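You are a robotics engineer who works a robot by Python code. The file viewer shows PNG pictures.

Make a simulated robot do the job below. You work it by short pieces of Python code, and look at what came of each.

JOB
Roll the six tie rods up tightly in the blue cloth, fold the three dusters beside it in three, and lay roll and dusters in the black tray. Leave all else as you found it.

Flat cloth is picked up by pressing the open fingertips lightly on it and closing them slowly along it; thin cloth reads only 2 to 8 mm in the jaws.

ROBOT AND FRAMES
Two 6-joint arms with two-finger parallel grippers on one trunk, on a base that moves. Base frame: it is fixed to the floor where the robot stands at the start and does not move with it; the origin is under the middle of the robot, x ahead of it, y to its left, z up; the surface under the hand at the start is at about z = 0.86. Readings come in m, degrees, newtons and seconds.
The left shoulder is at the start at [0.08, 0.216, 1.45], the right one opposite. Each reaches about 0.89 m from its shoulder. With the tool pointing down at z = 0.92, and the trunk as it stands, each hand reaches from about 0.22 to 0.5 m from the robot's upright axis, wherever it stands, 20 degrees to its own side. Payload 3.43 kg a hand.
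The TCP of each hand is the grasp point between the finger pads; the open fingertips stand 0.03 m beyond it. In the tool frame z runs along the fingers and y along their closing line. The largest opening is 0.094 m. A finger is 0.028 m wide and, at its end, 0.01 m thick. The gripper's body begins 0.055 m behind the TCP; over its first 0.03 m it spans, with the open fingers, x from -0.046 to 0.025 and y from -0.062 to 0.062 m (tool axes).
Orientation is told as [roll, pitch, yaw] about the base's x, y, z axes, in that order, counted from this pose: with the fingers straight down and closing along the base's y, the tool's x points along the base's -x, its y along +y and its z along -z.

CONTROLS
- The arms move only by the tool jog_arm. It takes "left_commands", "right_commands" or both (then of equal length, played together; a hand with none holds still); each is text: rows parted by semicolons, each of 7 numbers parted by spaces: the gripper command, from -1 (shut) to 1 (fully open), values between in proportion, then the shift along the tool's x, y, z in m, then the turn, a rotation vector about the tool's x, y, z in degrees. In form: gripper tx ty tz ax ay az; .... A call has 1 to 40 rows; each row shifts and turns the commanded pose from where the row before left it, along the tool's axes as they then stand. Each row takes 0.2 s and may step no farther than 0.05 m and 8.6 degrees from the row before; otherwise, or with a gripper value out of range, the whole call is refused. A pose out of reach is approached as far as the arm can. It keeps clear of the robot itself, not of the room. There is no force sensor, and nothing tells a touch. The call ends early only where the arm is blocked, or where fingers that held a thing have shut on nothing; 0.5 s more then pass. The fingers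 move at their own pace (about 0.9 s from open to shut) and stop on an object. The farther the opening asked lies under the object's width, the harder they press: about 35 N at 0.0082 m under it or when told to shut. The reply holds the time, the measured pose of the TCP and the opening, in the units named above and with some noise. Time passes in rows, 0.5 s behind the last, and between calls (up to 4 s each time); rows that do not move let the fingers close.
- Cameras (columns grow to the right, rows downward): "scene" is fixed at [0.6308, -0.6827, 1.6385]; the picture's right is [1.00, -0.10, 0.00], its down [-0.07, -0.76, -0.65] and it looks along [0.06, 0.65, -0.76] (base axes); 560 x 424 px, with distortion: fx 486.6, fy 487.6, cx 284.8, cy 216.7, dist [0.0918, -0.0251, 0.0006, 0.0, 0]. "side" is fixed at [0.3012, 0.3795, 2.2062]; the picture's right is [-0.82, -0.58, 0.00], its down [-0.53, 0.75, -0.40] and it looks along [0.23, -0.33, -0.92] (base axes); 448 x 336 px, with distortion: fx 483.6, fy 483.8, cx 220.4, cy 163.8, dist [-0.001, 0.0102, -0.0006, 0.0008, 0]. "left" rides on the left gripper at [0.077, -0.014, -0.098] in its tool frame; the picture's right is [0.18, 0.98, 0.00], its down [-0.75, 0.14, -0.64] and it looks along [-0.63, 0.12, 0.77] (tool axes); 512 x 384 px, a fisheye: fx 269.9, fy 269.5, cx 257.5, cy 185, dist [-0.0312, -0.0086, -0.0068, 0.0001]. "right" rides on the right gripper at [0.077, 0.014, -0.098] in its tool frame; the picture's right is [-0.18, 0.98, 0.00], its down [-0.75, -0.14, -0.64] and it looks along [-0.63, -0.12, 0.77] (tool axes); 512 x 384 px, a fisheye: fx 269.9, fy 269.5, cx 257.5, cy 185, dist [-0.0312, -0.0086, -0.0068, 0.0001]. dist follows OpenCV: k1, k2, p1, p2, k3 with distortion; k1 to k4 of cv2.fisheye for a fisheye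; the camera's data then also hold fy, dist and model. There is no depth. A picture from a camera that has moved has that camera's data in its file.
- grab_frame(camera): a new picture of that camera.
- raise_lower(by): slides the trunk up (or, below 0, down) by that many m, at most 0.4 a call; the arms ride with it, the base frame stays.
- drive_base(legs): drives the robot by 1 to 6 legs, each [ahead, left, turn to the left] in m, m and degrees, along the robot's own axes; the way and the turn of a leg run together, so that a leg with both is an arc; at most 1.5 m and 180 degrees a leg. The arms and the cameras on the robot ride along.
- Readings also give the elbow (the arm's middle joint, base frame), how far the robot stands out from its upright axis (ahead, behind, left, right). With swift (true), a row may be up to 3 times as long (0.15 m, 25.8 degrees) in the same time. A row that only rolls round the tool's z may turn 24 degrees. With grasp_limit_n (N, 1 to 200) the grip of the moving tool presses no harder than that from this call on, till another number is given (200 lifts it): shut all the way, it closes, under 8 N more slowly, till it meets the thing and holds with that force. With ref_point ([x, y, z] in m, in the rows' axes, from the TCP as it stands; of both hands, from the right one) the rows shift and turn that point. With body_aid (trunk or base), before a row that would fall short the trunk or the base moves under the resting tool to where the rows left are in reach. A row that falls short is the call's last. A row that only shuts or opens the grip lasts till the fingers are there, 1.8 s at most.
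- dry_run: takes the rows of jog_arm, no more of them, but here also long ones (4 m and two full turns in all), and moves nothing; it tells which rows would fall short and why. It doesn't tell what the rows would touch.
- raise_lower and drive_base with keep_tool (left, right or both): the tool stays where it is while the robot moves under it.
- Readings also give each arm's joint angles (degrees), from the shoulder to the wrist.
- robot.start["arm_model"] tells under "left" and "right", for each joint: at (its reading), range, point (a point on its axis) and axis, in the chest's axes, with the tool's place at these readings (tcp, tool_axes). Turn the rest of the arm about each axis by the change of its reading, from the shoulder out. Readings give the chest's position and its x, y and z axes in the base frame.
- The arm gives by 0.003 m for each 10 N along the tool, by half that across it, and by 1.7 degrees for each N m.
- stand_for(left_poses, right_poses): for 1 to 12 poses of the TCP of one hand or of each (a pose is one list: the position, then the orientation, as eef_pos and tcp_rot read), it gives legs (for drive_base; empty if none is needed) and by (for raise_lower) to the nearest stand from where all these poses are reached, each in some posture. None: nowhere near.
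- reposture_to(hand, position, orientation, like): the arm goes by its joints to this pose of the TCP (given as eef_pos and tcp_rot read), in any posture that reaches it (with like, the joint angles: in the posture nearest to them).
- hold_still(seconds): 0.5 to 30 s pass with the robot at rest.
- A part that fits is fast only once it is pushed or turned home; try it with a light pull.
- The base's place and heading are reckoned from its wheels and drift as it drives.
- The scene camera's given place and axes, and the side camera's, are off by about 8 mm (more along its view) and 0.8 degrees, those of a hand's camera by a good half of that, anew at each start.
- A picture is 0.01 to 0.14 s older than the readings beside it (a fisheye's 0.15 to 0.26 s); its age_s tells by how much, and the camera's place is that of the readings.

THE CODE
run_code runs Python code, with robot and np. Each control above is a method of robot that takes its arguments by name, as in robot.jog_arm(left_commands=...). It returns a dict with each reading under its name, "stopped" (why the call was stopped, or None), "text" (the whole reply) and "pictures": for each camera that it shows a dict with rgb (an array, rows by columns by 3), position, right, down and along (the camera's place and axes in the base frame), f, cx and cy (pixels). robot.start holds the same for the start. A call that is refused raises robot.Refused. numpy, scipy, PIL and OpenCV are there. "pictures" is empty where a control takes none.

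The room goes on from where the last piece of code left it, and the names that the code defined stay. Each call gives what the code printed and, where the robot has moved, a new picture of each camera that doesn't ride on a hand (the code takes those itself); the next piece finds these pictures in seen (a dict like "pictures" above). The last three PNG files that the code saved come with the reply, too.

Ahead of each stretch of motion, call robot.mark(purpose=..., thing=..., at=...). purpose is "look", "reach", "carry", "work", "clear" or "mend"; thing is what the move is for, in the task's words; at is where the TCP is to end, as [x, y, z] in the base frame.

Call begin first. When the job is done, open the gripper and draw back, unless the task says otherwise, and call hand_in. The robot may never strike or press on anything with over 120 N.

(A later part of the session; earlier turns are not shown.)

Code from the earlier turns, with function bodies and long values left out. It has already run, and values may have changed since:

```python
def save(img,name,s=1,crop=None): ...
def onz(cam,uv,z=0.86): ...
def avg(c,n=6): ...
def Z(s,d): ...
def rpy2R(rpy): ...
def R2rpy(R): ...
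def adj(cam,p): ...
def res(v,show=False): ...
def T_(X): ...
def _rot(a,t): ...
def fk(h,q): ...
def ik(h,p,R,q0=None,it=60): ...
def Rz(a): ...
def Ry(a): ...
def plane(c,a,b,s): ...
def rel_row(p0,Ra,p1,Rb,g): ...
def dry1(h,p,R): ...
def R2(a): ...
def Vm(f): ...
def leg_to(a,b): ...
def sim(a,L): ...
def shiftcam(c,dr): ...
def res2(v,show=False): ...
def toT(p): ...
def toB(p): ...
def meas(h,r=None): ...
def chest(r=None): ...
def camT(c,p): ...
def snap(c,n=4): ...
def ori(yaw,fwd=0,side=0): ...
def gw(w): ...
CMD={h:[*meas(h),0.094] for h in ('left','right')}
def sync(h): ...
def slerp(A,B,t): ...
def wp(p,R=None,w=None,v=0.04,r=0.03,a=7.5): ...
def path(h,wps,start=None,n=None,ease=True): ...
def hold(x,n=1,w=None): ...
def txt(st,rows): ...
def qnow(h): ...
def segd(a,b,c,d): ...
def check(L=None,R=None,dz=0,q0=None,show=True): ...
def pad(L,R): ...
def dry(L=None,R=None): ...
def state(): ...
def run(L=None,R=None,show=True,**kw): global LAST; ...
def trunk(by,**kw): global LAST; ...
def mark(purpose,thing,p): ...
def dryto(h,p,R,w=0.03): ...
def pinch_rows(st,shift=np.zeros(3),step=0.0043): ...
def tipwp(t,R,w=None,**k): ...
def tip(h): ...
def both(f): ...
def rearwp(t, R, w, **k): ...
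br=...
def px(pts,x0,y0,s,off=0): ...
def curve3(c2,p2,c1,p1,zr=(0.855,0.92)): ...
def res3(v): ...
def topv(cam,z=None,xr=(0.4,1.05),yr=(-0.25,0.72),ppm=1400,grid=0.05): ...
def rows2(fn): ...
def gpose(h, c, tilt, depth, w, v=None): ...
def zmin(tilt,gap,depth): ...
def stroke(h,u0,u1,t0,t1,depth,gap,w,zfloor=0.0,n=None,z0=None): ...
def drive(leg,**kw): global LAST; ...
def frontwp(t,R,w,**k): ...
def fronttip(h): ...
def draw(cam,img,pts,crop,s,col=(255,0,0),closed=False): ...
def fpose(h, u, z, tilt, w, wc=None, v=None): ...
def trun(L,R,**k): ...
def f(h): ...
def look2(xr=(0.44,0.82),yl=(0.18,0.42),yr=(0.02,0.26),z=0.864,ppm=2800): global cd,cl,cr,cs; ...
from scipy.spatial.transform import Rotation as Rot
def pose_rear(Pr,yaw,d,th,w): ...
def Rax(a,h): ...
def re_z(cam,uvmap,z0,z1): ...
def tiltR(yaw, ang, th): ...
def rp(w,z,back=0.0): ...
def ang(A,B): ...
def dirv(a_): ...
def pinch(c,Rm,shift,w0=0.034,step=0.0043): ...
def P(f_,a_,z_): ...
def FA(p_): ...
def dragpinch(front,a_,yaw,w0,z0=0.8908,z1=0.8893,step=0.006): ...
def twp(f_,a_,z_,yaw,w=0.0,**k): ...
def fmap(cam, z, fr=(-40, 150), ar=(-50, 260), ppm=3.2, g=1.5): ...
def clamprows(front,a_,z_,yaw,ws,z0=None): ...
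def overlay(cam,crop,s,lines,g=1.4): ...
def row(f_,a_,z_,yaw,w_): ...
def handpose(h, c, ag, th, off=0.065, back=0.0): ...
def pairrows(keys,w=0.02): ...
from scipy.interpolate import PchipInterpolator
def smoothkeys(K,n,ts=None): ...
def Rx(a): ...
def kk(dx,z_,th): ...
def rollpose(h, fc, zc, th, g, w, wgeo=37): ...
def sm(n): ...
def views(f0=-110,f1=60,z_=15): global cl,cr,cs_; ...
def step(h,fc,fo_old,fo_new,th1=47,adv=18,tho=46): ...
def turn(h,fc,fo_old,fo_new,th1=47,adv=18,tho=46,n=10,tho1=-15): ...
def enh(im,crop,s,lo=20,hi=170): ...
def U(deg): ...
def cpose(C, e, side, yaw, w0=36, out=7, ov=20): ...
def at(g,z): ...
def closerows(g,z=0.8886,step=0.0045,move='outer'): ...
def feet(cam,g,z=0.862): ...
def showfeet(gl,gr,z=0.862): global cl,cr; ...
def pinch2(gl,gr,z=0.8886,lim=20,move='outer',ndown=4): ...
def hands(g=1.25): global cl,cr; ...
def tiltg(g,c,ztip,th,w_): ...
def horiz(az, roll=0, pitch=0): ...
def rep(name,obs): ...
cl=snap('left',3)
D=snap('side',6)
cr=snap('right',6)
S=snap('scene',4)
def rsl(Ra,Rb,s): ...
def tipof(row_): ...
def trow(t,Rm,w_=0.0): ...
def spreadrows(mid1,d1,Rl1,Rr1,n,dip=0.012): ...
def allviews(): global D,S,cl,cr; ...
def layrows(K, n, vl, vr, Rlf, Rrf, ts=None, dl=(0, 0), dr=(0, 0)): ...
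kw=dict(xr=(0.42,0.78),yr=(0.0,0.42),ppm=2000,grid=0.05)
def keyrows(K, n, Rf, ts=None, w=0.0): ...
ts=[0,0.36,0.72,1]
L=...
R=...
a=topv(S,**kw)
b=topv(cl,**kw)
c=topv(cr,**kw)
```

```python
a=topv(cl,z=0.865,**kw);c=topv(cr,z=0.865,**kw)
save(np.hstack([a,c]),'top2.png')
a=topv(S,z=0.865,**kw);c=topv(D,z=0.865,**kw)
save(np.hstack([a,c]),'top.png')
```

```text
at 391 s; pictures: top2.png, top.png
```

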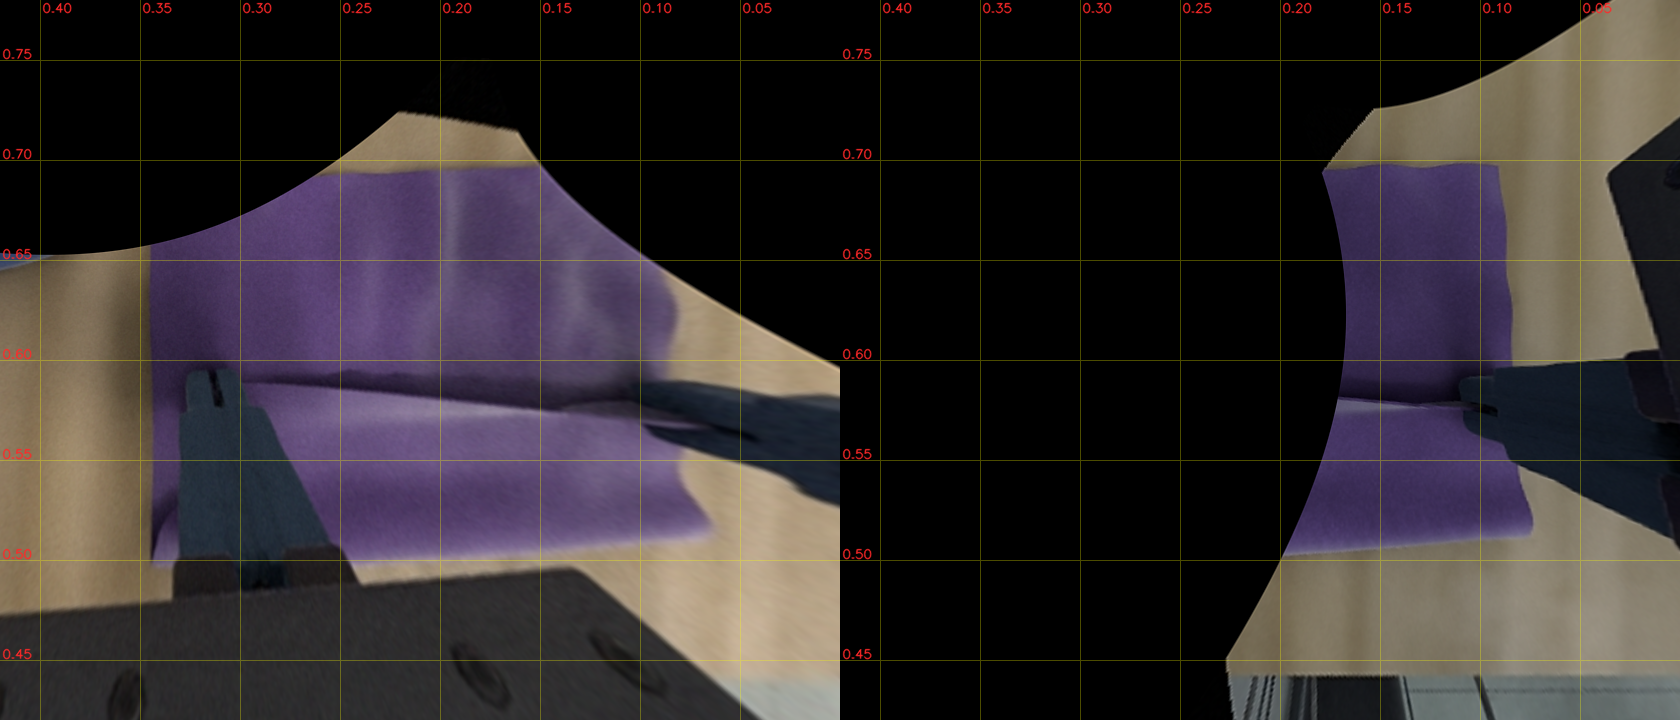

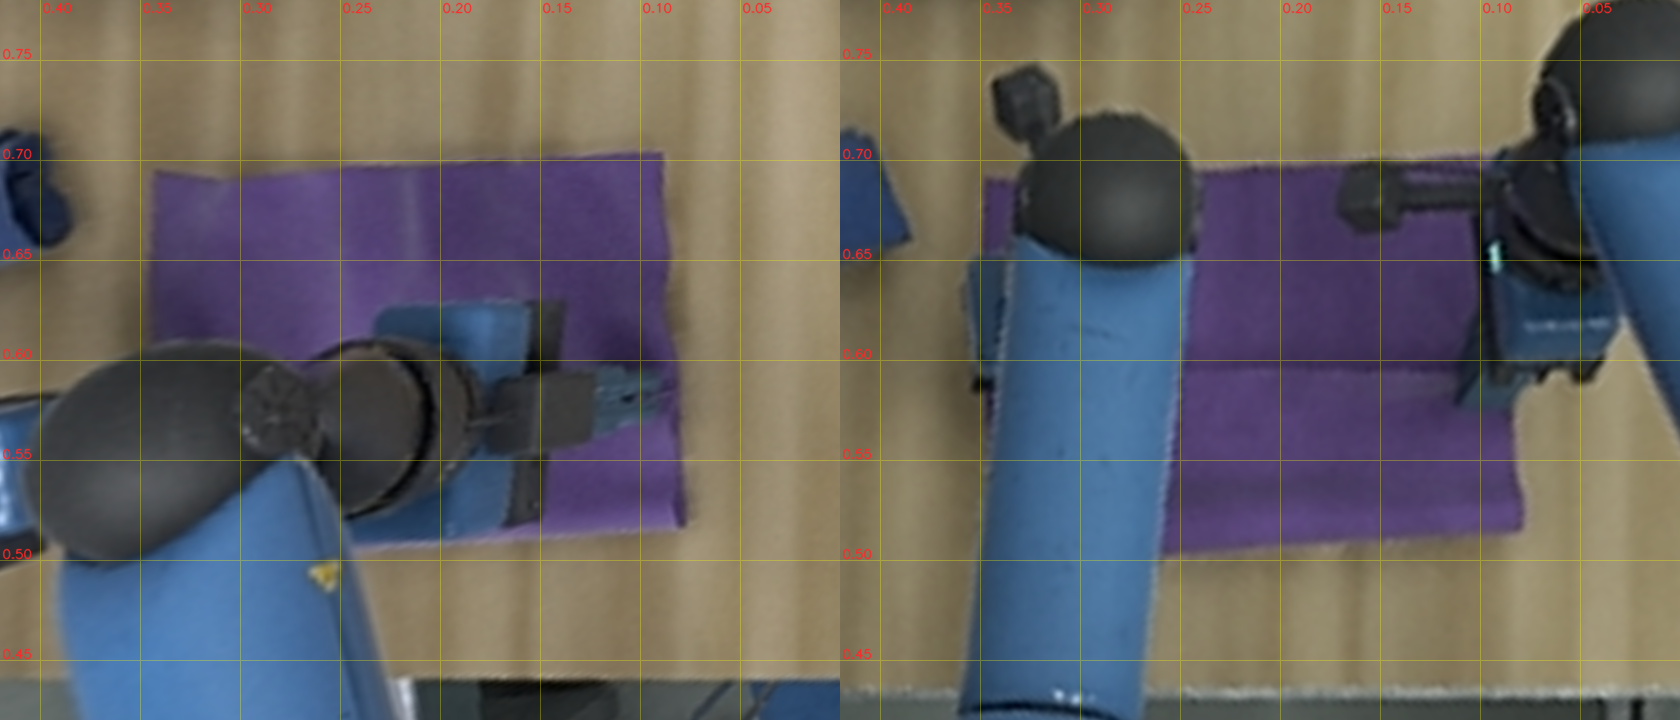

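```python
def checkat(L,R,base=None,z=None,q0=None,show=True):
    # base: (u,v,heading)
    global chest
    old=chest; cp,cR=old()
    if base is not None: cp=np.array([base[0],base[1],cp[2]]); cR=Rz(base[2]-np.degrees(np.arctan2(cR[1,0],cR[0,0])))@cR
    if z is not None: cp=np.array([cp[0],cp[1],z])
    chest=lambda: (cp,cR)
    try: return check(L,R,q0=q0,show=show)
    finally: chest=old
print(chest())
gl=cpose((0.689,0.345),-87.5,-1,-175+0,36,7,16); gr=cpose((0.699,0.091),92.5,1,2.5,36,7,16)
print(gl['c'],gr['c'])
def foldtest(base,z,tend=50):
    L=path('left',[wp(at(gl,0.93),gl['R']),wp(at(gl,0.8886),gl['R'])]); R=path('right',[wp(at(gr,0.93),gr['R']),wp(at(gr,0.8886),gr['R'])])
    L,R=pad(L,R)
    for h,g,X,y in (('left',gl,L,-175),('right',gr,R,2.5)):
        X+=keyrows([[g['c'][0],g['c'][1],0.86,y,0],[0.61,g['c'][1],0.94,y,25],[0.53,g['c'][1],0.88,y,tend]],10,ori)
    checkat(L,R,base,z)
for base,z in (((0.115,0.148,0),1.5),((0.115,0.148,0),1.40),((0.17,0.148,0),1.5),((0.17,0.148,0),1.45),((0.20,0.148,0),1.5)):
    print(base,z); foldtest(base,z)
```

```text
(array([0.1154, 0.1484, 1.4996]), array([[ 0.9999,  0.0107, -0.    ],
       [-0.0107,  0.9999,  0.0001],
       [ 0.0001, -0.0001,  1.    ]]))
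[0.6881 0.3199 0.    ] [0.6959 0.1159 0.    ]
(0.115, 0.148, 0) 1.5
left n 24 margins [ 91.  39.  38. 136.  26.   2.] bad [] maxstep 13 q end [ -16.  -27.  100.  -28.  -27. -140.]
right n 24 margins [ 57.  51.  33. 115.  20.  67.] bad [] maxstep 18 q end [-50. -15.  92. -49. -51.  71.]
arm clearance 0.042 at row 0
(0.115, 0.148, 0) 1.4
left n 24 margins [ 91.  35.  21. 146.   8.   2.] bad [] maxstep 12 q end [ -16.  -31.  121.  -18.  -42. -151.]
right n 24 margins [ 57.  48.  29. 123.   2.  66.] bad [] maxstep 10 q end [-50. -18. 113. -41. -64.  56.]
arm clearance 0.042 at row 0
(0.17, 0.148, 0) 1.5
left n 24 margins [ 84.  32.  32. 123.  22.   3.] bad [] maxstep 18 q end [ -23.  -34.  103.  -41.  -28. -121.]
right n 24 margins [ 46.  46.  39. 112.  17.  64.] bad [] maxstep 13 q end [-61. -20.  95. -52. -59.  80.]
arm clearance 0.042 at row 0
(0.17, 0.148, 0) 1.45
left n 24 margins [ 84.  29.  22. 131.  13.   3.] bad [] maxstep 14 q end [ -23.  -37.  114.  -33.  -34. -131.]
right n 24 margins [ 46.  44.  31. 116.   8.  63.] bad [] maxstep 11 q end [-61. -22. 106. -48. -64.  73.]
arm clearance 0.042 at row 0
(0.2, 0.148, 0) 1.5
left n 24 margins [ 75.  28.  28. 113.  21.   3.] bad [] maxstep 22 q end [ -32.  -38.  104.  -51.  -31. -107.]
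right n 24 margins [ 38.  44.  36. 112.  16.  62.] bad [] maxstep 13 q end [-69. -22.  97. -52. -64.  86.]
arm clearance 0.042 at row 0
at 391 s; pictures: none, as the robot has not moved
```

```python
def unpinch(h,e_out,ztip=0.861,wend=0.026,w0=0.0027):
    # e_out: direction (deg) in which the outer finger moves; the inner finger stays
    t=tipof(CMD[h]); Rm=CMD[h][1]; t0=np.array([t[0],t[1],ztip]); rows=[trow(t0,Rm,0.0)]
    ws=[0.013,(0.013+wend)/2,wend,wend,wend]; lag=[w0,w0+0.004,0.013,(0.013+wend)/2+0.002,wend]
    for w_,l_ in zip(ws,lag): rows.append(trow(t0+U(e_out)*(l_-w0)/2,Rm,w_))
    return rows
L=unpinch('left',92.5)
t=tipof(CMD['right']); Rr=CMD['right'][1]
R=[trow(t+[d,0,dz],Rr,w_) for d,dz,w_ in ((0,0,0.0),(0,0,0.014),(0.002,0,0.026),(0.007,0.001,0.036),(0.014,0.003,0.036),(0.020,0.008,0.036))]
L+=path('left',[wp(L[-1][0]+[0.005,0,0.03],None,0.030,v=0.02),wp(at(gl,0.935),gl['R'],gl['w0'],v=0.025)],start=L[-1])
R+=path('right',[wp(R[-1][0]+[0.015,0,0.03],ori(-80,-10),0.036,v=0.02,a=8.2),wp(at(gr,0.935),gr['R'],gr['w0'],a=8.2)],start=R[-1])
print(len(L),len(R))
L=L[:6]+path('left',[wp(L[5][0]+[0.005,0,0.03],None,0.030,v=0.02),wp(at(gl,0.935),gl['R'],gl['w0'],v=0.025)],start=L[5],n=len(R)-6)
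check(L,R)
mark('clear','purple duster',L[5][0])
run(L[:6],R[:6],show=False)
mark('reach','purple duster',at(gl,0.8886))
run(L[6:],R[6:])
S=snap('scene',4);D=snap('side',4)
showfeet(gl,gr)
save(np.hstack([topv(S,z=0.863,**kw),topv(cl,z=0.863,**kw),topv(cr,z=0.863,**kw)]),'top.png',0.8)
save(br(S['rgb'],1.3),'sc.png',6,(160,110,360,290))
```

```text
13 19
left n 19 margins [100.  71.  61. 164.  22.   2.] bad [] maxstep 3 q end [  -4.   23.   66.   -0.  -89. -170.]
right n 19 margins [ 86.  85.  49. 160.  18.  63.] bad [] maxstep 8 q end [-21.  32.  51.   0. -83.  18.]
arm clearance 0.048 at row 0
left joints allow a turn about the tool's z of: [0.0, -340.0]
right joints allow a turn about the tool's z of: [60.0, -280.0]
left joints allow a turn about the tool's z of: [0.0, -340.0]
right joints allow a turn about the tool's z of: [150.0, -190.0]
left [0.6881 0.3212 0.9352] rpy [   0.2   -0.3 -175.2] w 0.0357 err mm [0.  1.3 0.2] deg 0.4 q [  -4.   23.   66.    0.  -90. -170.]
right [0.6973 0.1171 0.9344] rpy [-0.2  0.1  2.8] w 0.0361 err mm [ 1.4  1.2 -0.6] deg 0.4 q [-21.  33.  51.  -0. -83.  18.]
t 396.1 chest [0.116 0.148 1.5  ]
at 396 s; pictures: scene, side, hands.png, sc.png
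```

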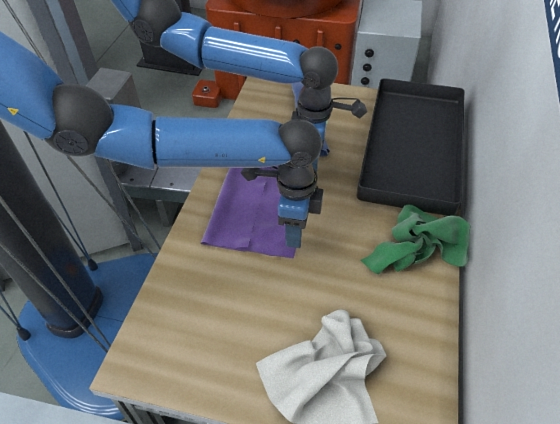

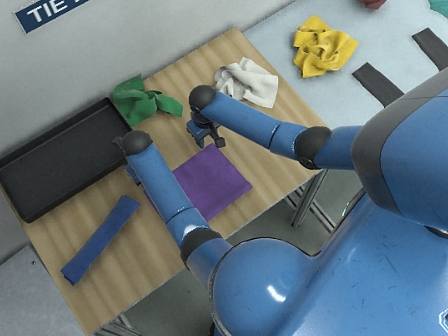

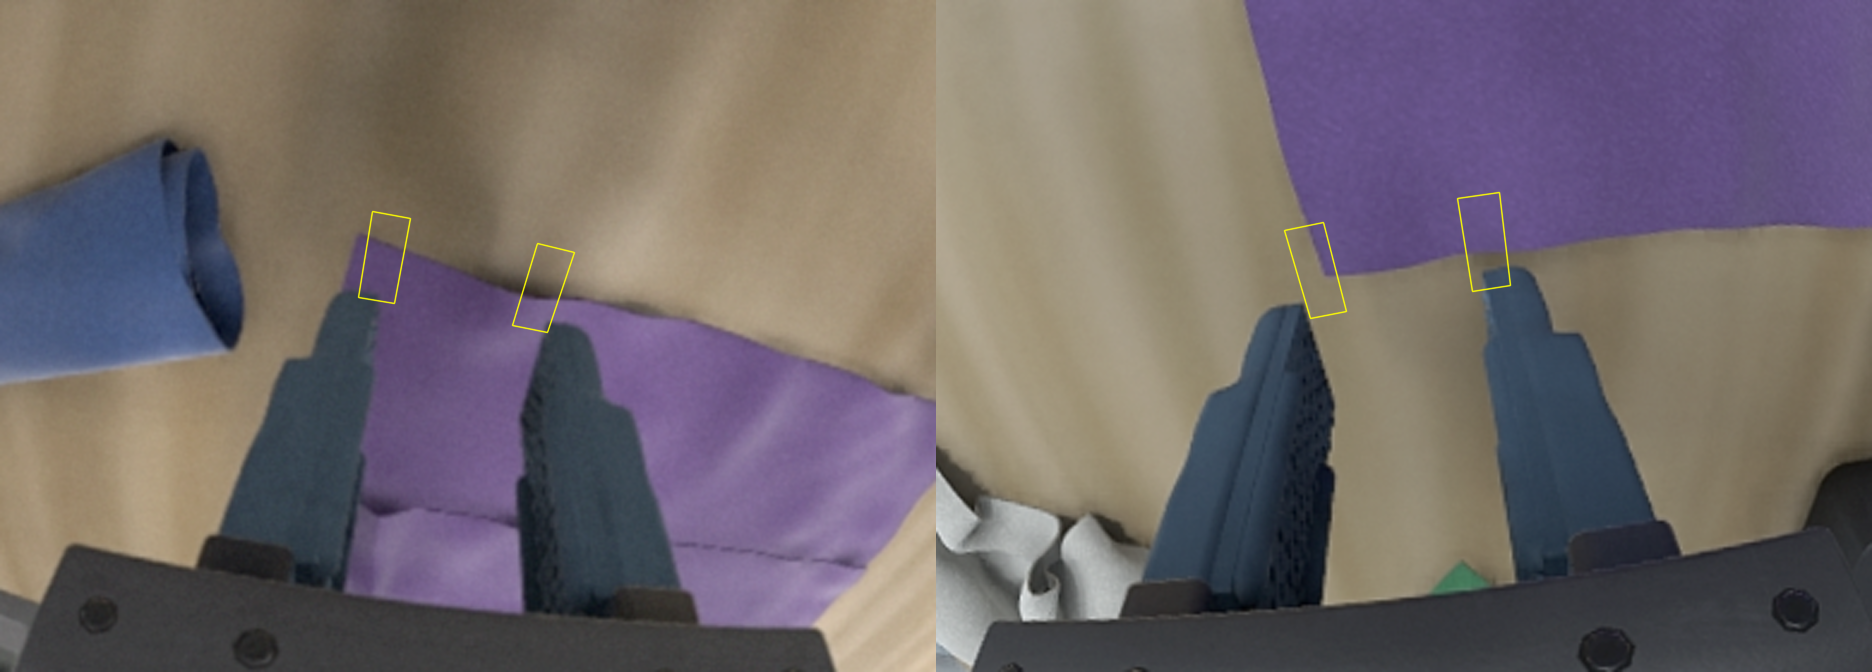

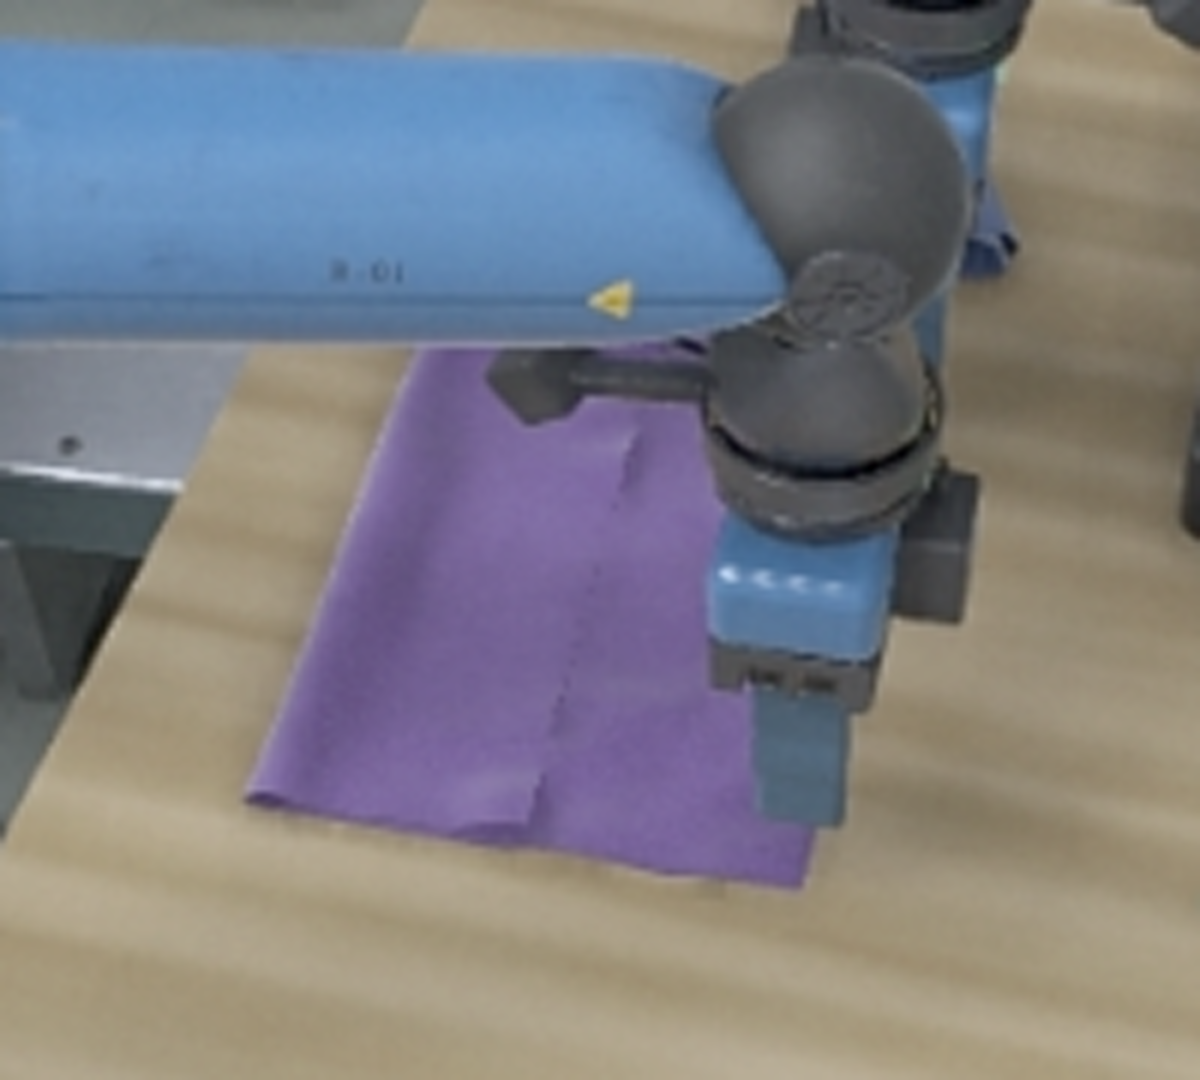

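```python
def fpx(cam,x,y,right=False,z=0.862):
    # pixel in the showfeet picture -> point on the plane z
    if right: x-=936
    return onz(cam,np.array([x/2.4+60-0.5,y/2.4-0.5]),z)
print('FL',fpx(cl,358,233).round(4),fpx(cl,515,290).round(4),fpx(cl,680,320).round(4))
print('FR',fpx(cr,1325,276,True).round(4),fpx(cr,1480,252,True).round(4),fpx(cr,1750,226,True).round(4))
print('flap',fpx(cl,365,510,z=0.864).round(4),fpx(cl,510,522,z=0.864).round(4),fpx(cl,865,568,z=0.864).round(4))
save(np.hstack([topv(S,z=0.863,**kw),topv(D,z=0.863,**kw)]),'top.png')
save(np.hstack([topv(cl,z=0.863,**kw),topv(cr,z=0.863,**kw)]),'top2.png')
```

```text
FL [0.6934 0.3521 0.862 ] [0.6868 0.3042 0.862 ] [0.6921 0.2518 0.862 ]
FR [0.6987 0.0945 0.862 ] [0.6973 0.1376 0.862 ] [0.6937 0.2187 0.862 ]
flap [0.5848 0.3319 0.864 ] [0.5931 0.2768 0.864 ] [0.5996 0.0891 0.864 ]
at 396 s; pictures: top.png, top2.png
```

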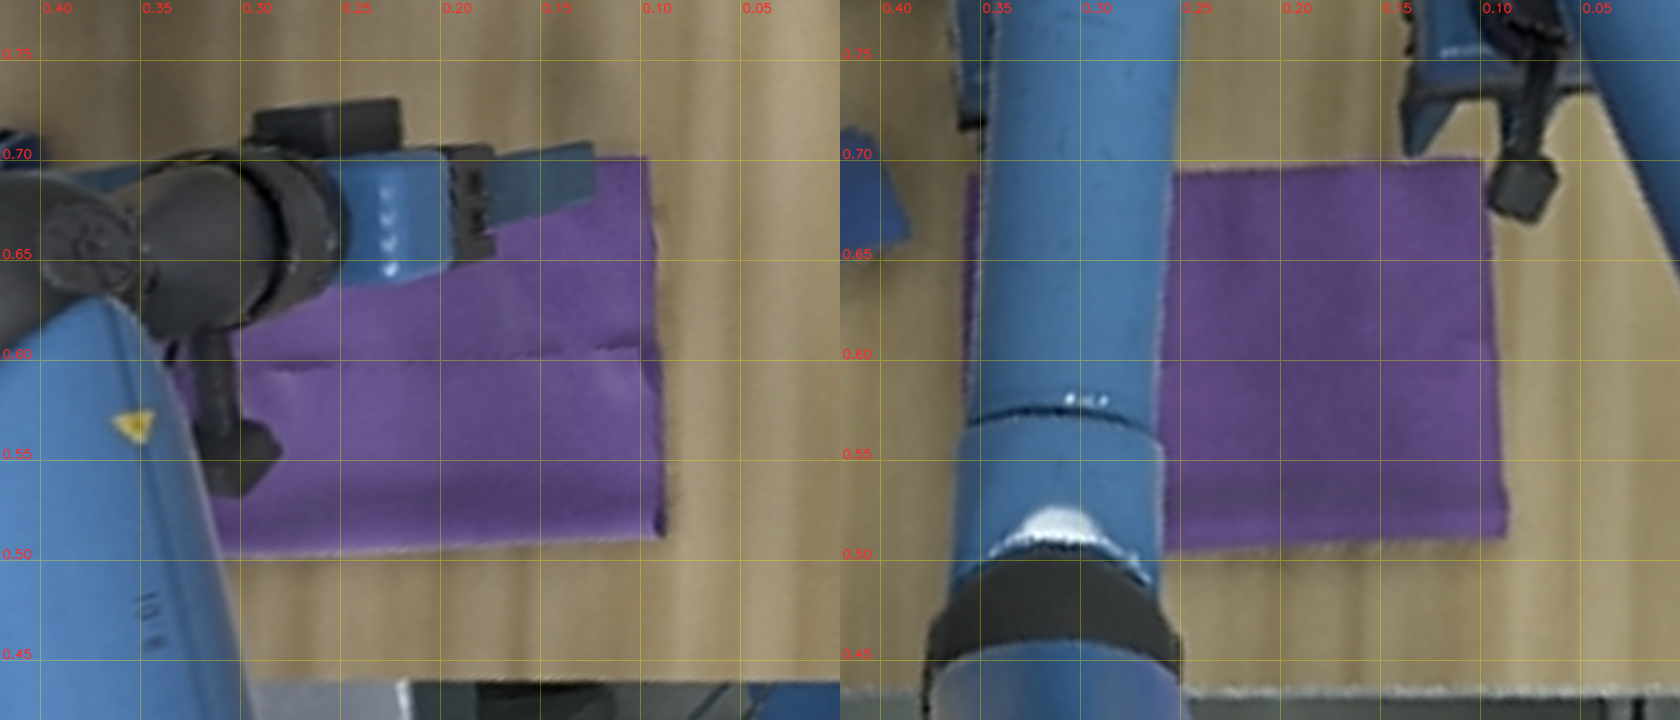

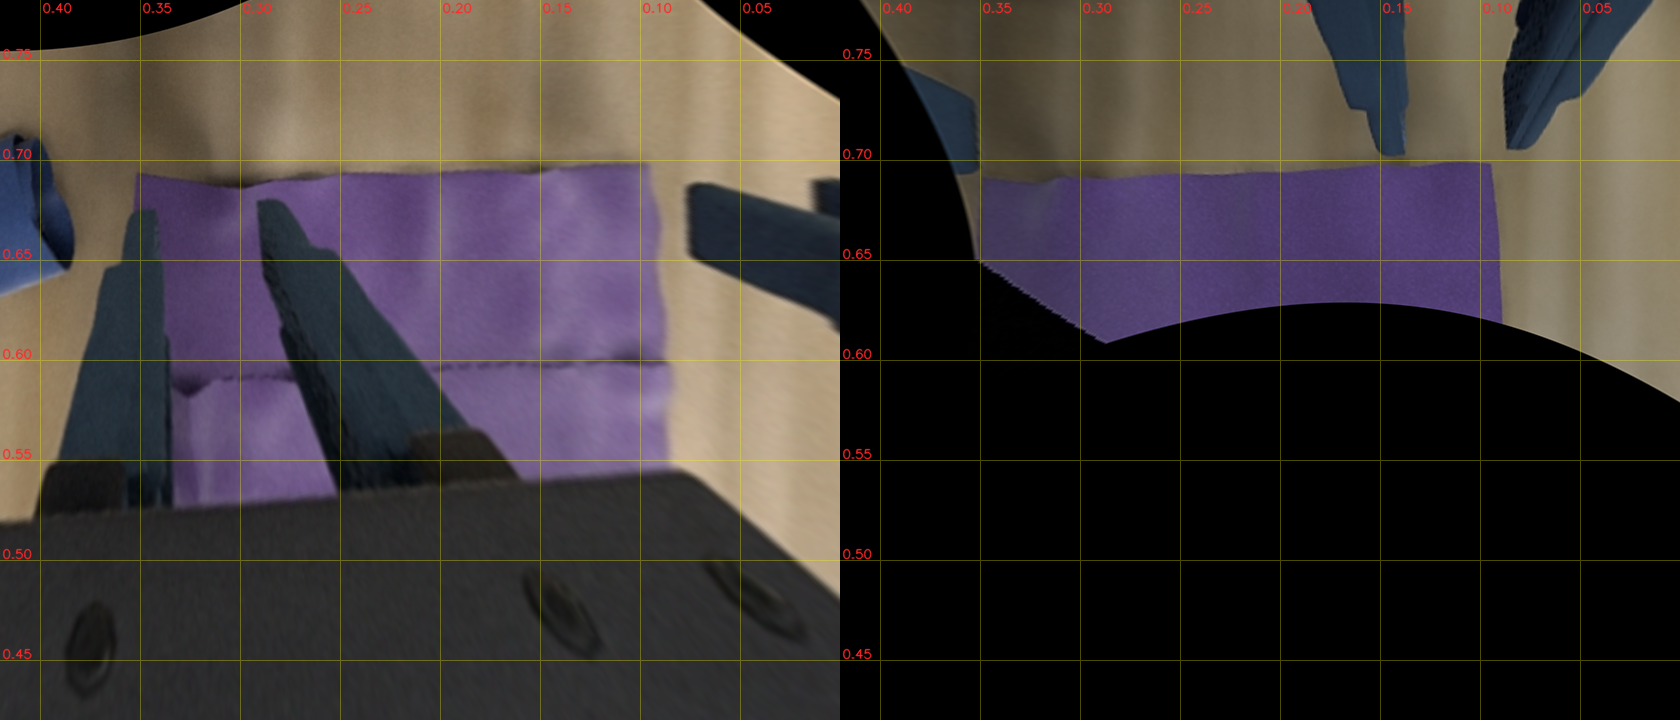

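```python
gl=cpose((0.690,0.352),-87.5,-1,-175,32,8,17); gr=cpose((0.6985,0.0945),92.5,1,2.5,32,8,17)
print(gl['c'],gr['c'])
mark('reach','purple duster',at(gl,0.8886))
pinch2(gl,gr,0.8886,20,'outer',4)
hands()
```

```text
[0.688  0.3279 0.    ] [0.6945 0.1183 0.    ]
left joints allow a turn about the tool's z of: [0.0, -340.0]
right joints allow a turn about the tool's z of: [150.0, -190.0]
left [0.6893 0.3152 0.8916] rpy [   0.1   -0.1 -175.1] w 0.0027 err mm [0.6 1.7 3. ] deg 0.2 q [  -5.   25.   54.    0.  -80. -170.]
right [0.696  0.1339 0.8914] rpy [-0.1 -0.2  2.3] w 0.0027 err mm [2.2 1.1 2.8] deg 0.3 q [-22.  39.  30.  -0. -69.  20.]
t 404.3 chest [0.114 0.148 1.5  ]
at 404 s; pictures: scene, side, hands.png
```

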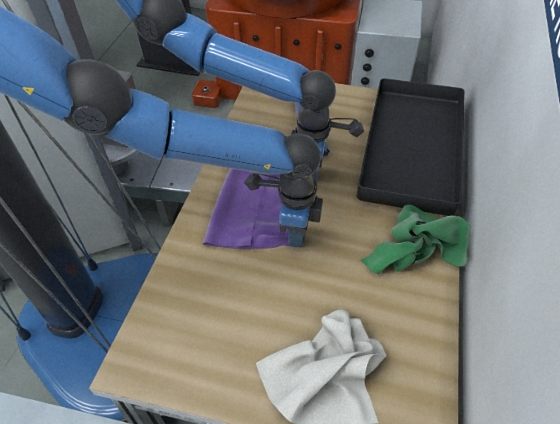

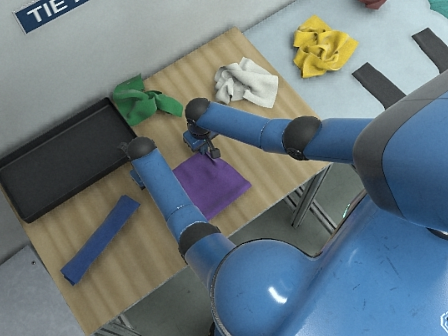

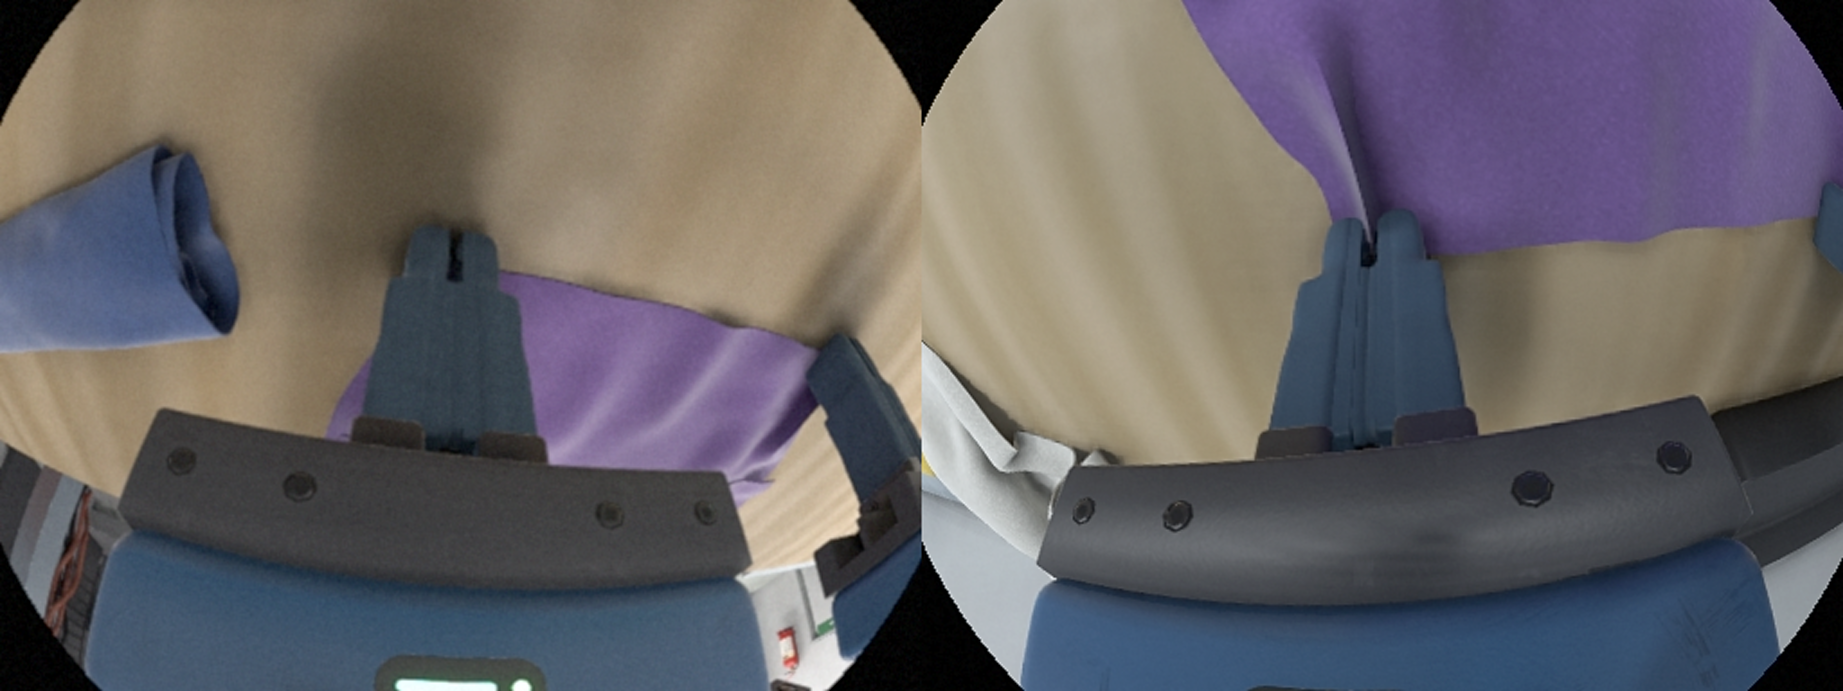

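```python
S=snap('scene',4);D=snap('side',4)
save(np.hstack([topv(S,z=0.863,**kw),topv(D,z=0.863,**kw)]),'top.png')
def fold2rows(h,g,Aend_u,dv=0.0,az=0.0,zend=0.874,tend=50,n=13,hmax=0.062):
    # az: direction (deg) away from the robot, across the folds; the near edge of the fingertips follows an arc
    f=U(az); l=U(az+90); t=tipof(CMD[h]); A0=t-0.014*f; A0[2]=0.860
    d=Aend_u   # distance travelled toward the robot
    K=np.array([[0,0,0],[0.12,0.48*hmax,0.36],[0.33,0.88*hmax,0.7],[0.58,hmax,0.9],[0.83,0.73*hmax,0.98],[1,zend-0.860,1]])
    ts=np.r_[0,np.cumsum(np.hypot(np.diff(K[:,0])*d,np.diff(K[:,1])))]; ts/=ts[-1]
    s=np.linspace(0,1,n+1)[1:]; s=0.6*s+0.4*(3*s**2-2*s**3); out=[]
    for q in PchipInterpolator(ts,K)(s):
        th=np.radians(q[2]*tend); A=A0-f*d*q[0]+l*dv*q[0]+[0,0,q[1]]
        Rm=Rot.from_rotvec(-th*l).as_matrix()@g['R']
        out.append(trow(A+0.014*(f*np.cos(th)+np.array([0,0,np.sin(th)])),Rm,0.0))
    return out
print(tipof(CMD['left']),tipof(CMD['right']))
L=fold2rows('left',gl,0.143,0,2.5); R=fold2rows('right',gr,0.138,0,2.5)
print(tipof(L[-1]),tipof(R[-1]),L[-1][1][:,2],max(ang(a[1],b[1]) for a,b in zip(L,L[1:])))
check(L,R)
```

```text
[0.6887 0.3134 0.8586] [0.6938 0.1328 0.8586]
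[0.5408 0.307  0.8847] [0.551  0.1266 0.8847] [ 0.7653  0.0334 -0.6428] 7.362754929472762
left n 13 margins [ 86.  41.  41. 129.  36.   3.] bad [] maxstep 10 q end [ -21.  -25.  100.  -35.  -32. -131.]
right n 13 margins [ 60.  53.  47. 118.  41. 106.] bad [] maxstep 13 q end [-47. -13.  91. -46. -48.  66.]
arm clearance 0.041 at row 0
at 404 s; pictures: top.png
```

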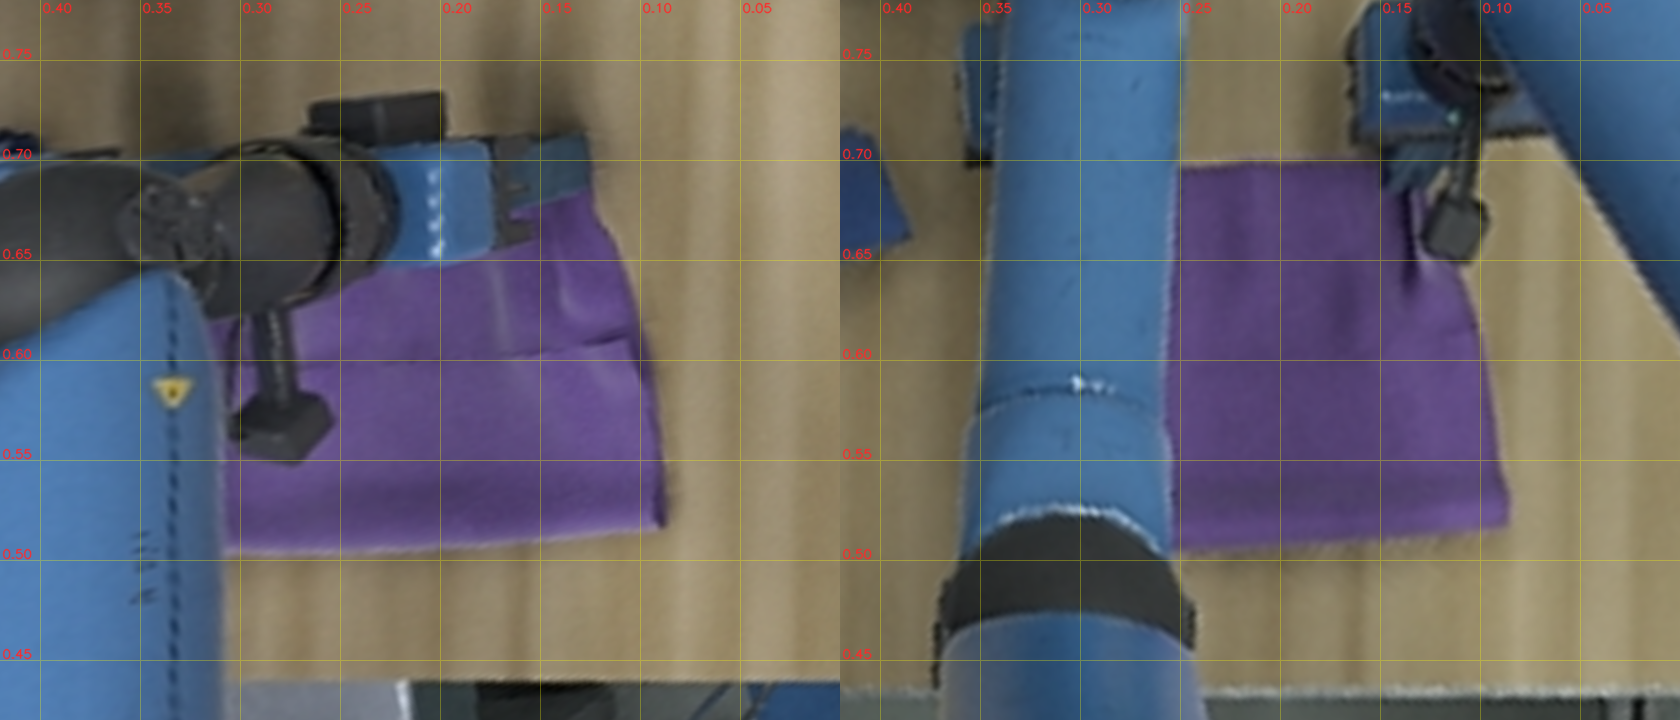

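```python
mark('work','purple duster',L[-1][0])
run(L,R)
def look(z=0.866,crop=(160,110,360,290)):
    global cl,cr,S,D
    cl=snap('left',2); cr=snap('right',2); S=snap('scene',4); D=snap('side',4)
    save(np.hstack([topv(S,z=z,**kw),topv(D,z=z,**kw)]),'top.png')
    save(np.hstack([br(cl['rgb'],1.3),br(cr['rgb'],1.3)]),'hands.png',1.8)
    save(br(S['rgb'],1.3),'sc.png',1200/(crop[2]-crop[0]),crop)
look()
```

```text
left joints allow a turn about the tool's z of: [40.0, -300.0]
right joints allow a turn about the tool's z of: [100.0, -240.0]
left [0.5174 0.307  0.9048] rpy [   3.1   49.8 -173.5] w 0.0027 err mm [-0.5  1.1  0.8] deg 0.2 q [ -20.  -25.  100.  -35.  -32. -132.]
right [0.5286 0.1272 0.9051] rpy [  0.1 -49.7   2.3] w 0.0027 err mm [0.6 1.6 1.1] deg 0.3 q [-47. -13.  91. -45. -48.  66.]
t 407.4 chest [0.115 0.149 1.5  ]
at 408 s; pictures: scene, side, top.png, hands.png, sc.png
```

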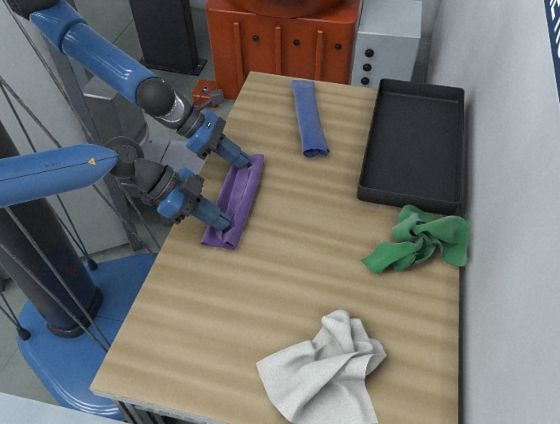

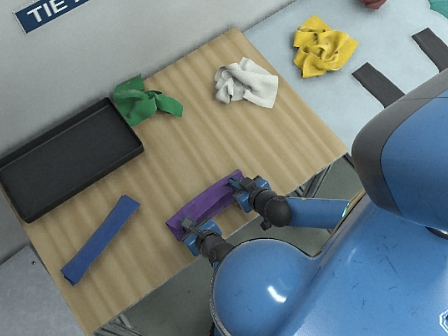

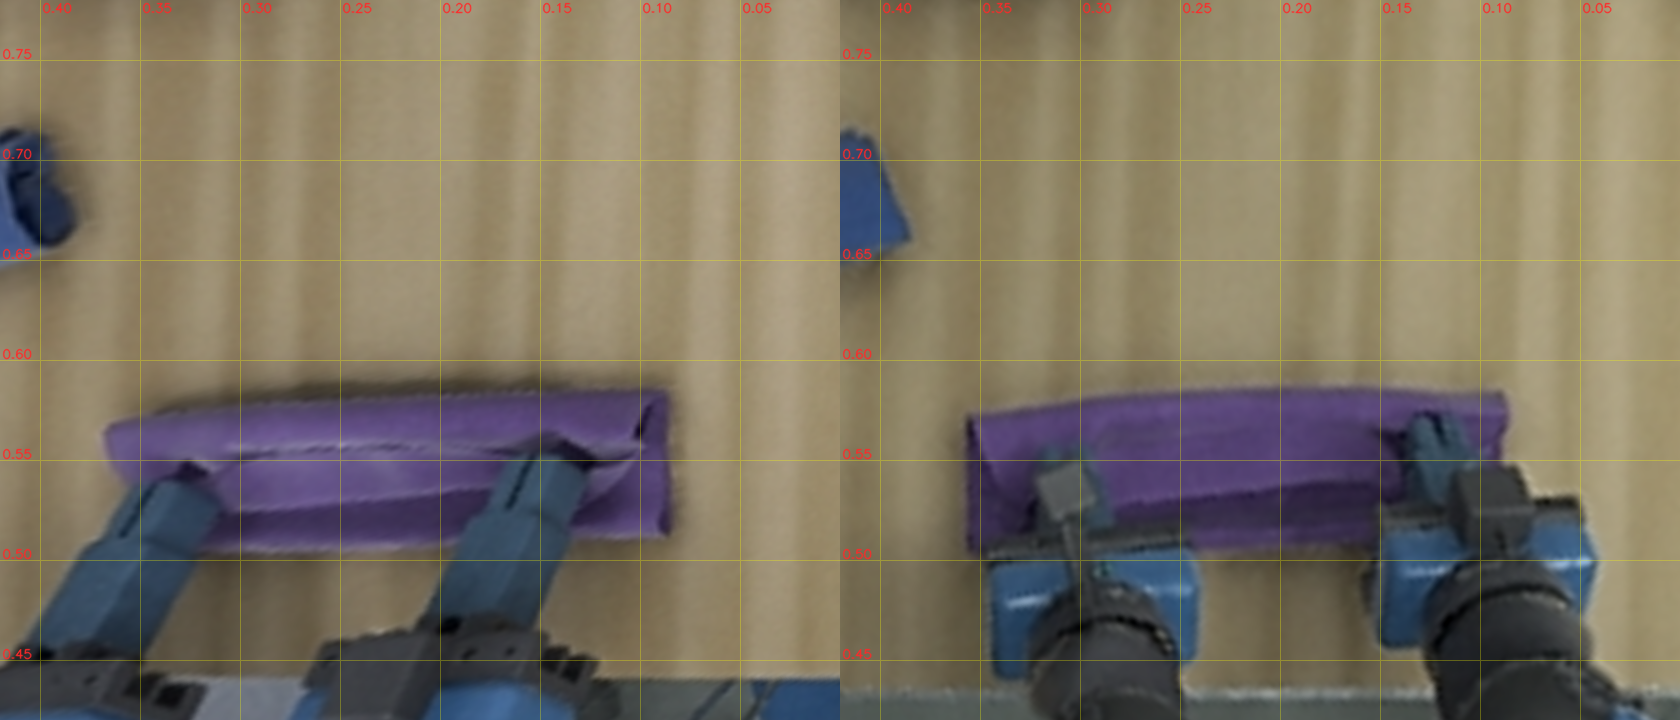

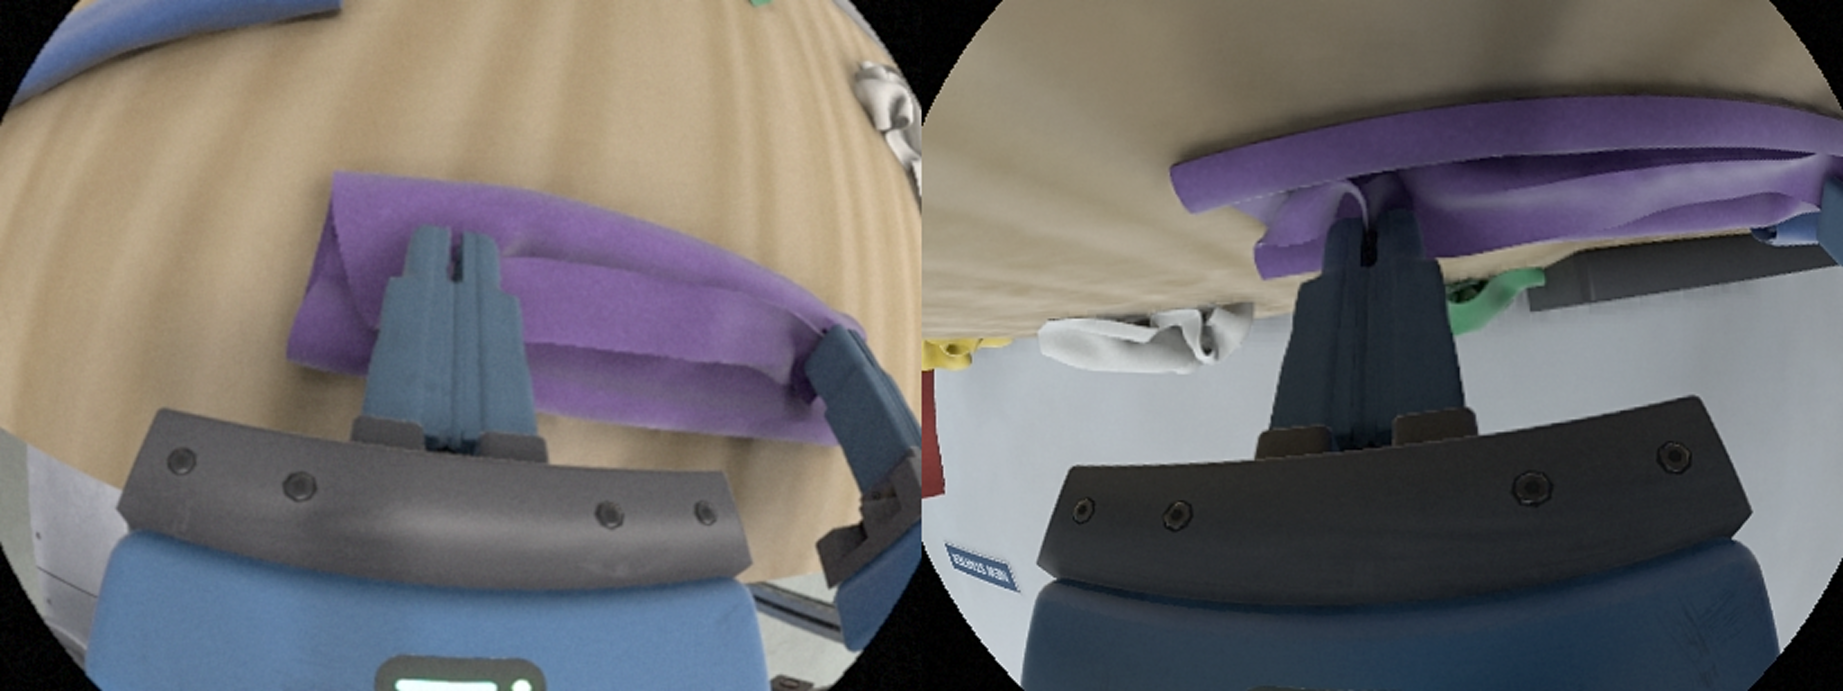

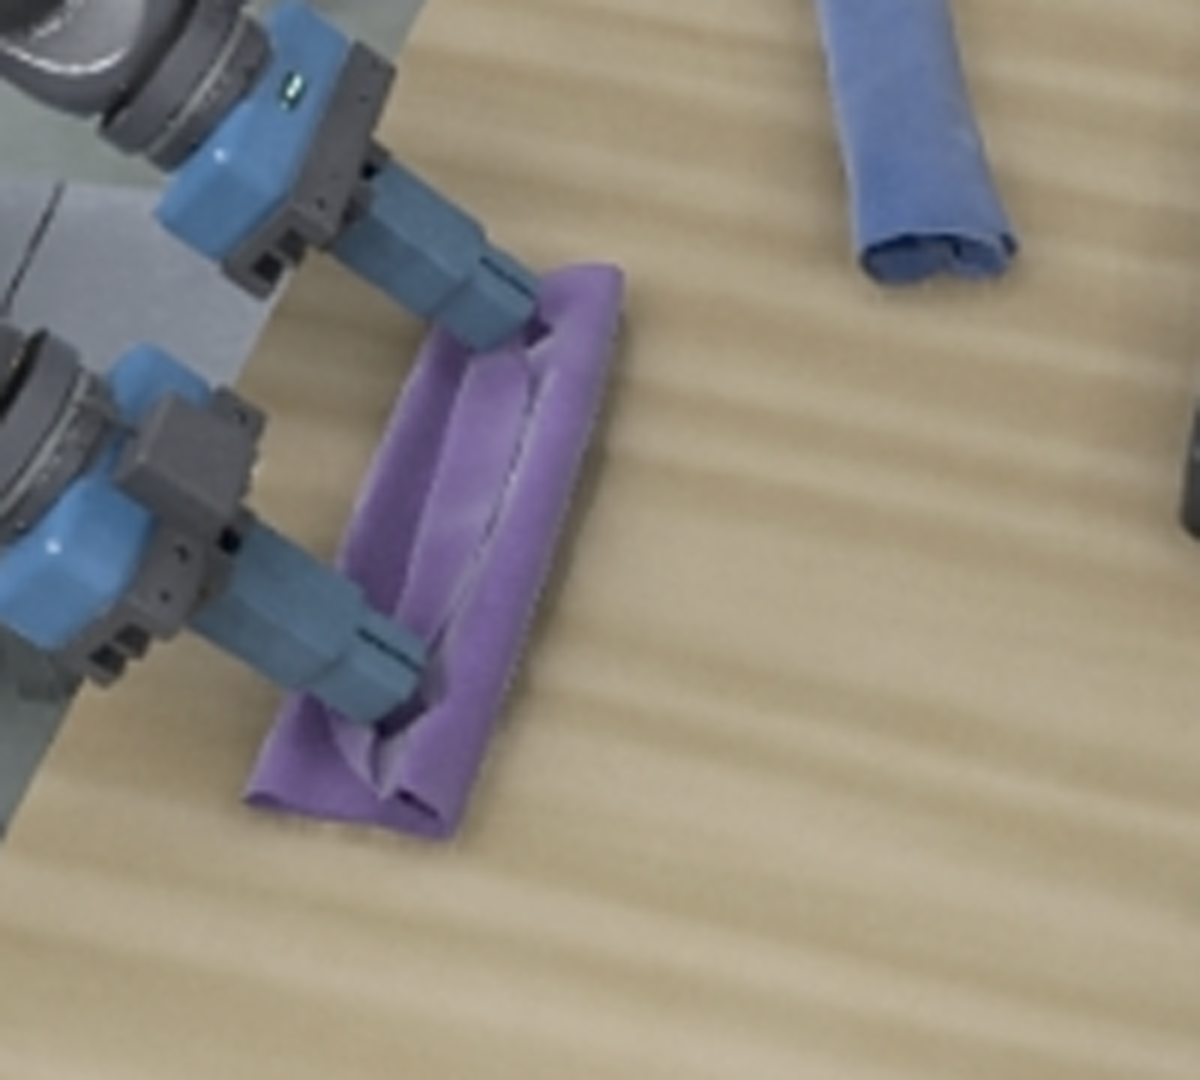

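```python
def tiltrow(g,A,th,az=2.5,w=0.0):
    f=U(az); l=U(az+90); th=np.radians(th)
    Rm=Rot.from_rotvec(-th*l).as_matrix()@g['R']
    return trow(np.array(A)+0.014*(f*np.cos(th)+np.array([0,0,np.sin(th)])),Rm,w)
def Aof(h,th,az=2.5):
    th=np.radians(th); return tipof(CMD[h])-0.014*(U(az)*np.cos(th)+np.array([0,0,np.sin(th)]))
Al,Ar=Aof('left',50),Aof('right',50); print(Al,Ar)
K=np.array([[0,0,0],[0.014,0.022,0.4],[0.036,0.030,0.8],[0.046,0.022,1]])
Q=PchipInterpolator([0,0.38,0.78,1],K)(sm(7))
L=[tiltrow(gl,Al+U(2.5)*q[0]+[0,0,q[1]],50+15*q[2]) for q in Q]
R=[tiltrow(gr,Ar+U(2.5)*q[0]+[0,0,q[1]],50+10*q[2]) for q in Q]
check(L,R)
mark('mend','purple duster',L[-1][0])
run(L,R); look()
```

```text
[0.5318 0.3066 0.874 ] [0.542  0.1262 0.874 ]
left n 7 margins [86. 40. 46. 93. 84. 43.] bad [] maxstep 8 q end [-20. -22.  92. -71. -22. -97.]
right n 7 margins [ 60.  53.  54. 104.  67.  96.] bad [] maxstep 3 q end [-44. -10.  86. -60. -41.  76.]
arm clearance 0.042 at row 0
left joints allow a turn about the tool's z of: [70.0, -270.0]
right joints allow a turn about the tool's z of: [90.0, -240.0]
left [0.5566 0.3094 0.922 ] rpy [   6.1   64.7 -171. ] w 0.0027 err mm [0.1 1.8 0.6] deg 0.4 q [-19. -22.  93. -70. -21. -98.]
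right [0.5696 0.1289 0.9226] rpy [ -0.1 -60.    2.4] w 0.0027 err mm [ 0.7  1.5 -0.5] deg 0.2 q [-44. -10.  86. -60. -42.  76.]
t 409.5 chest [0.116 0.148 1.5  ]
at 409 s; pictures: scene, side, top.png, hands.png, sc.png
```

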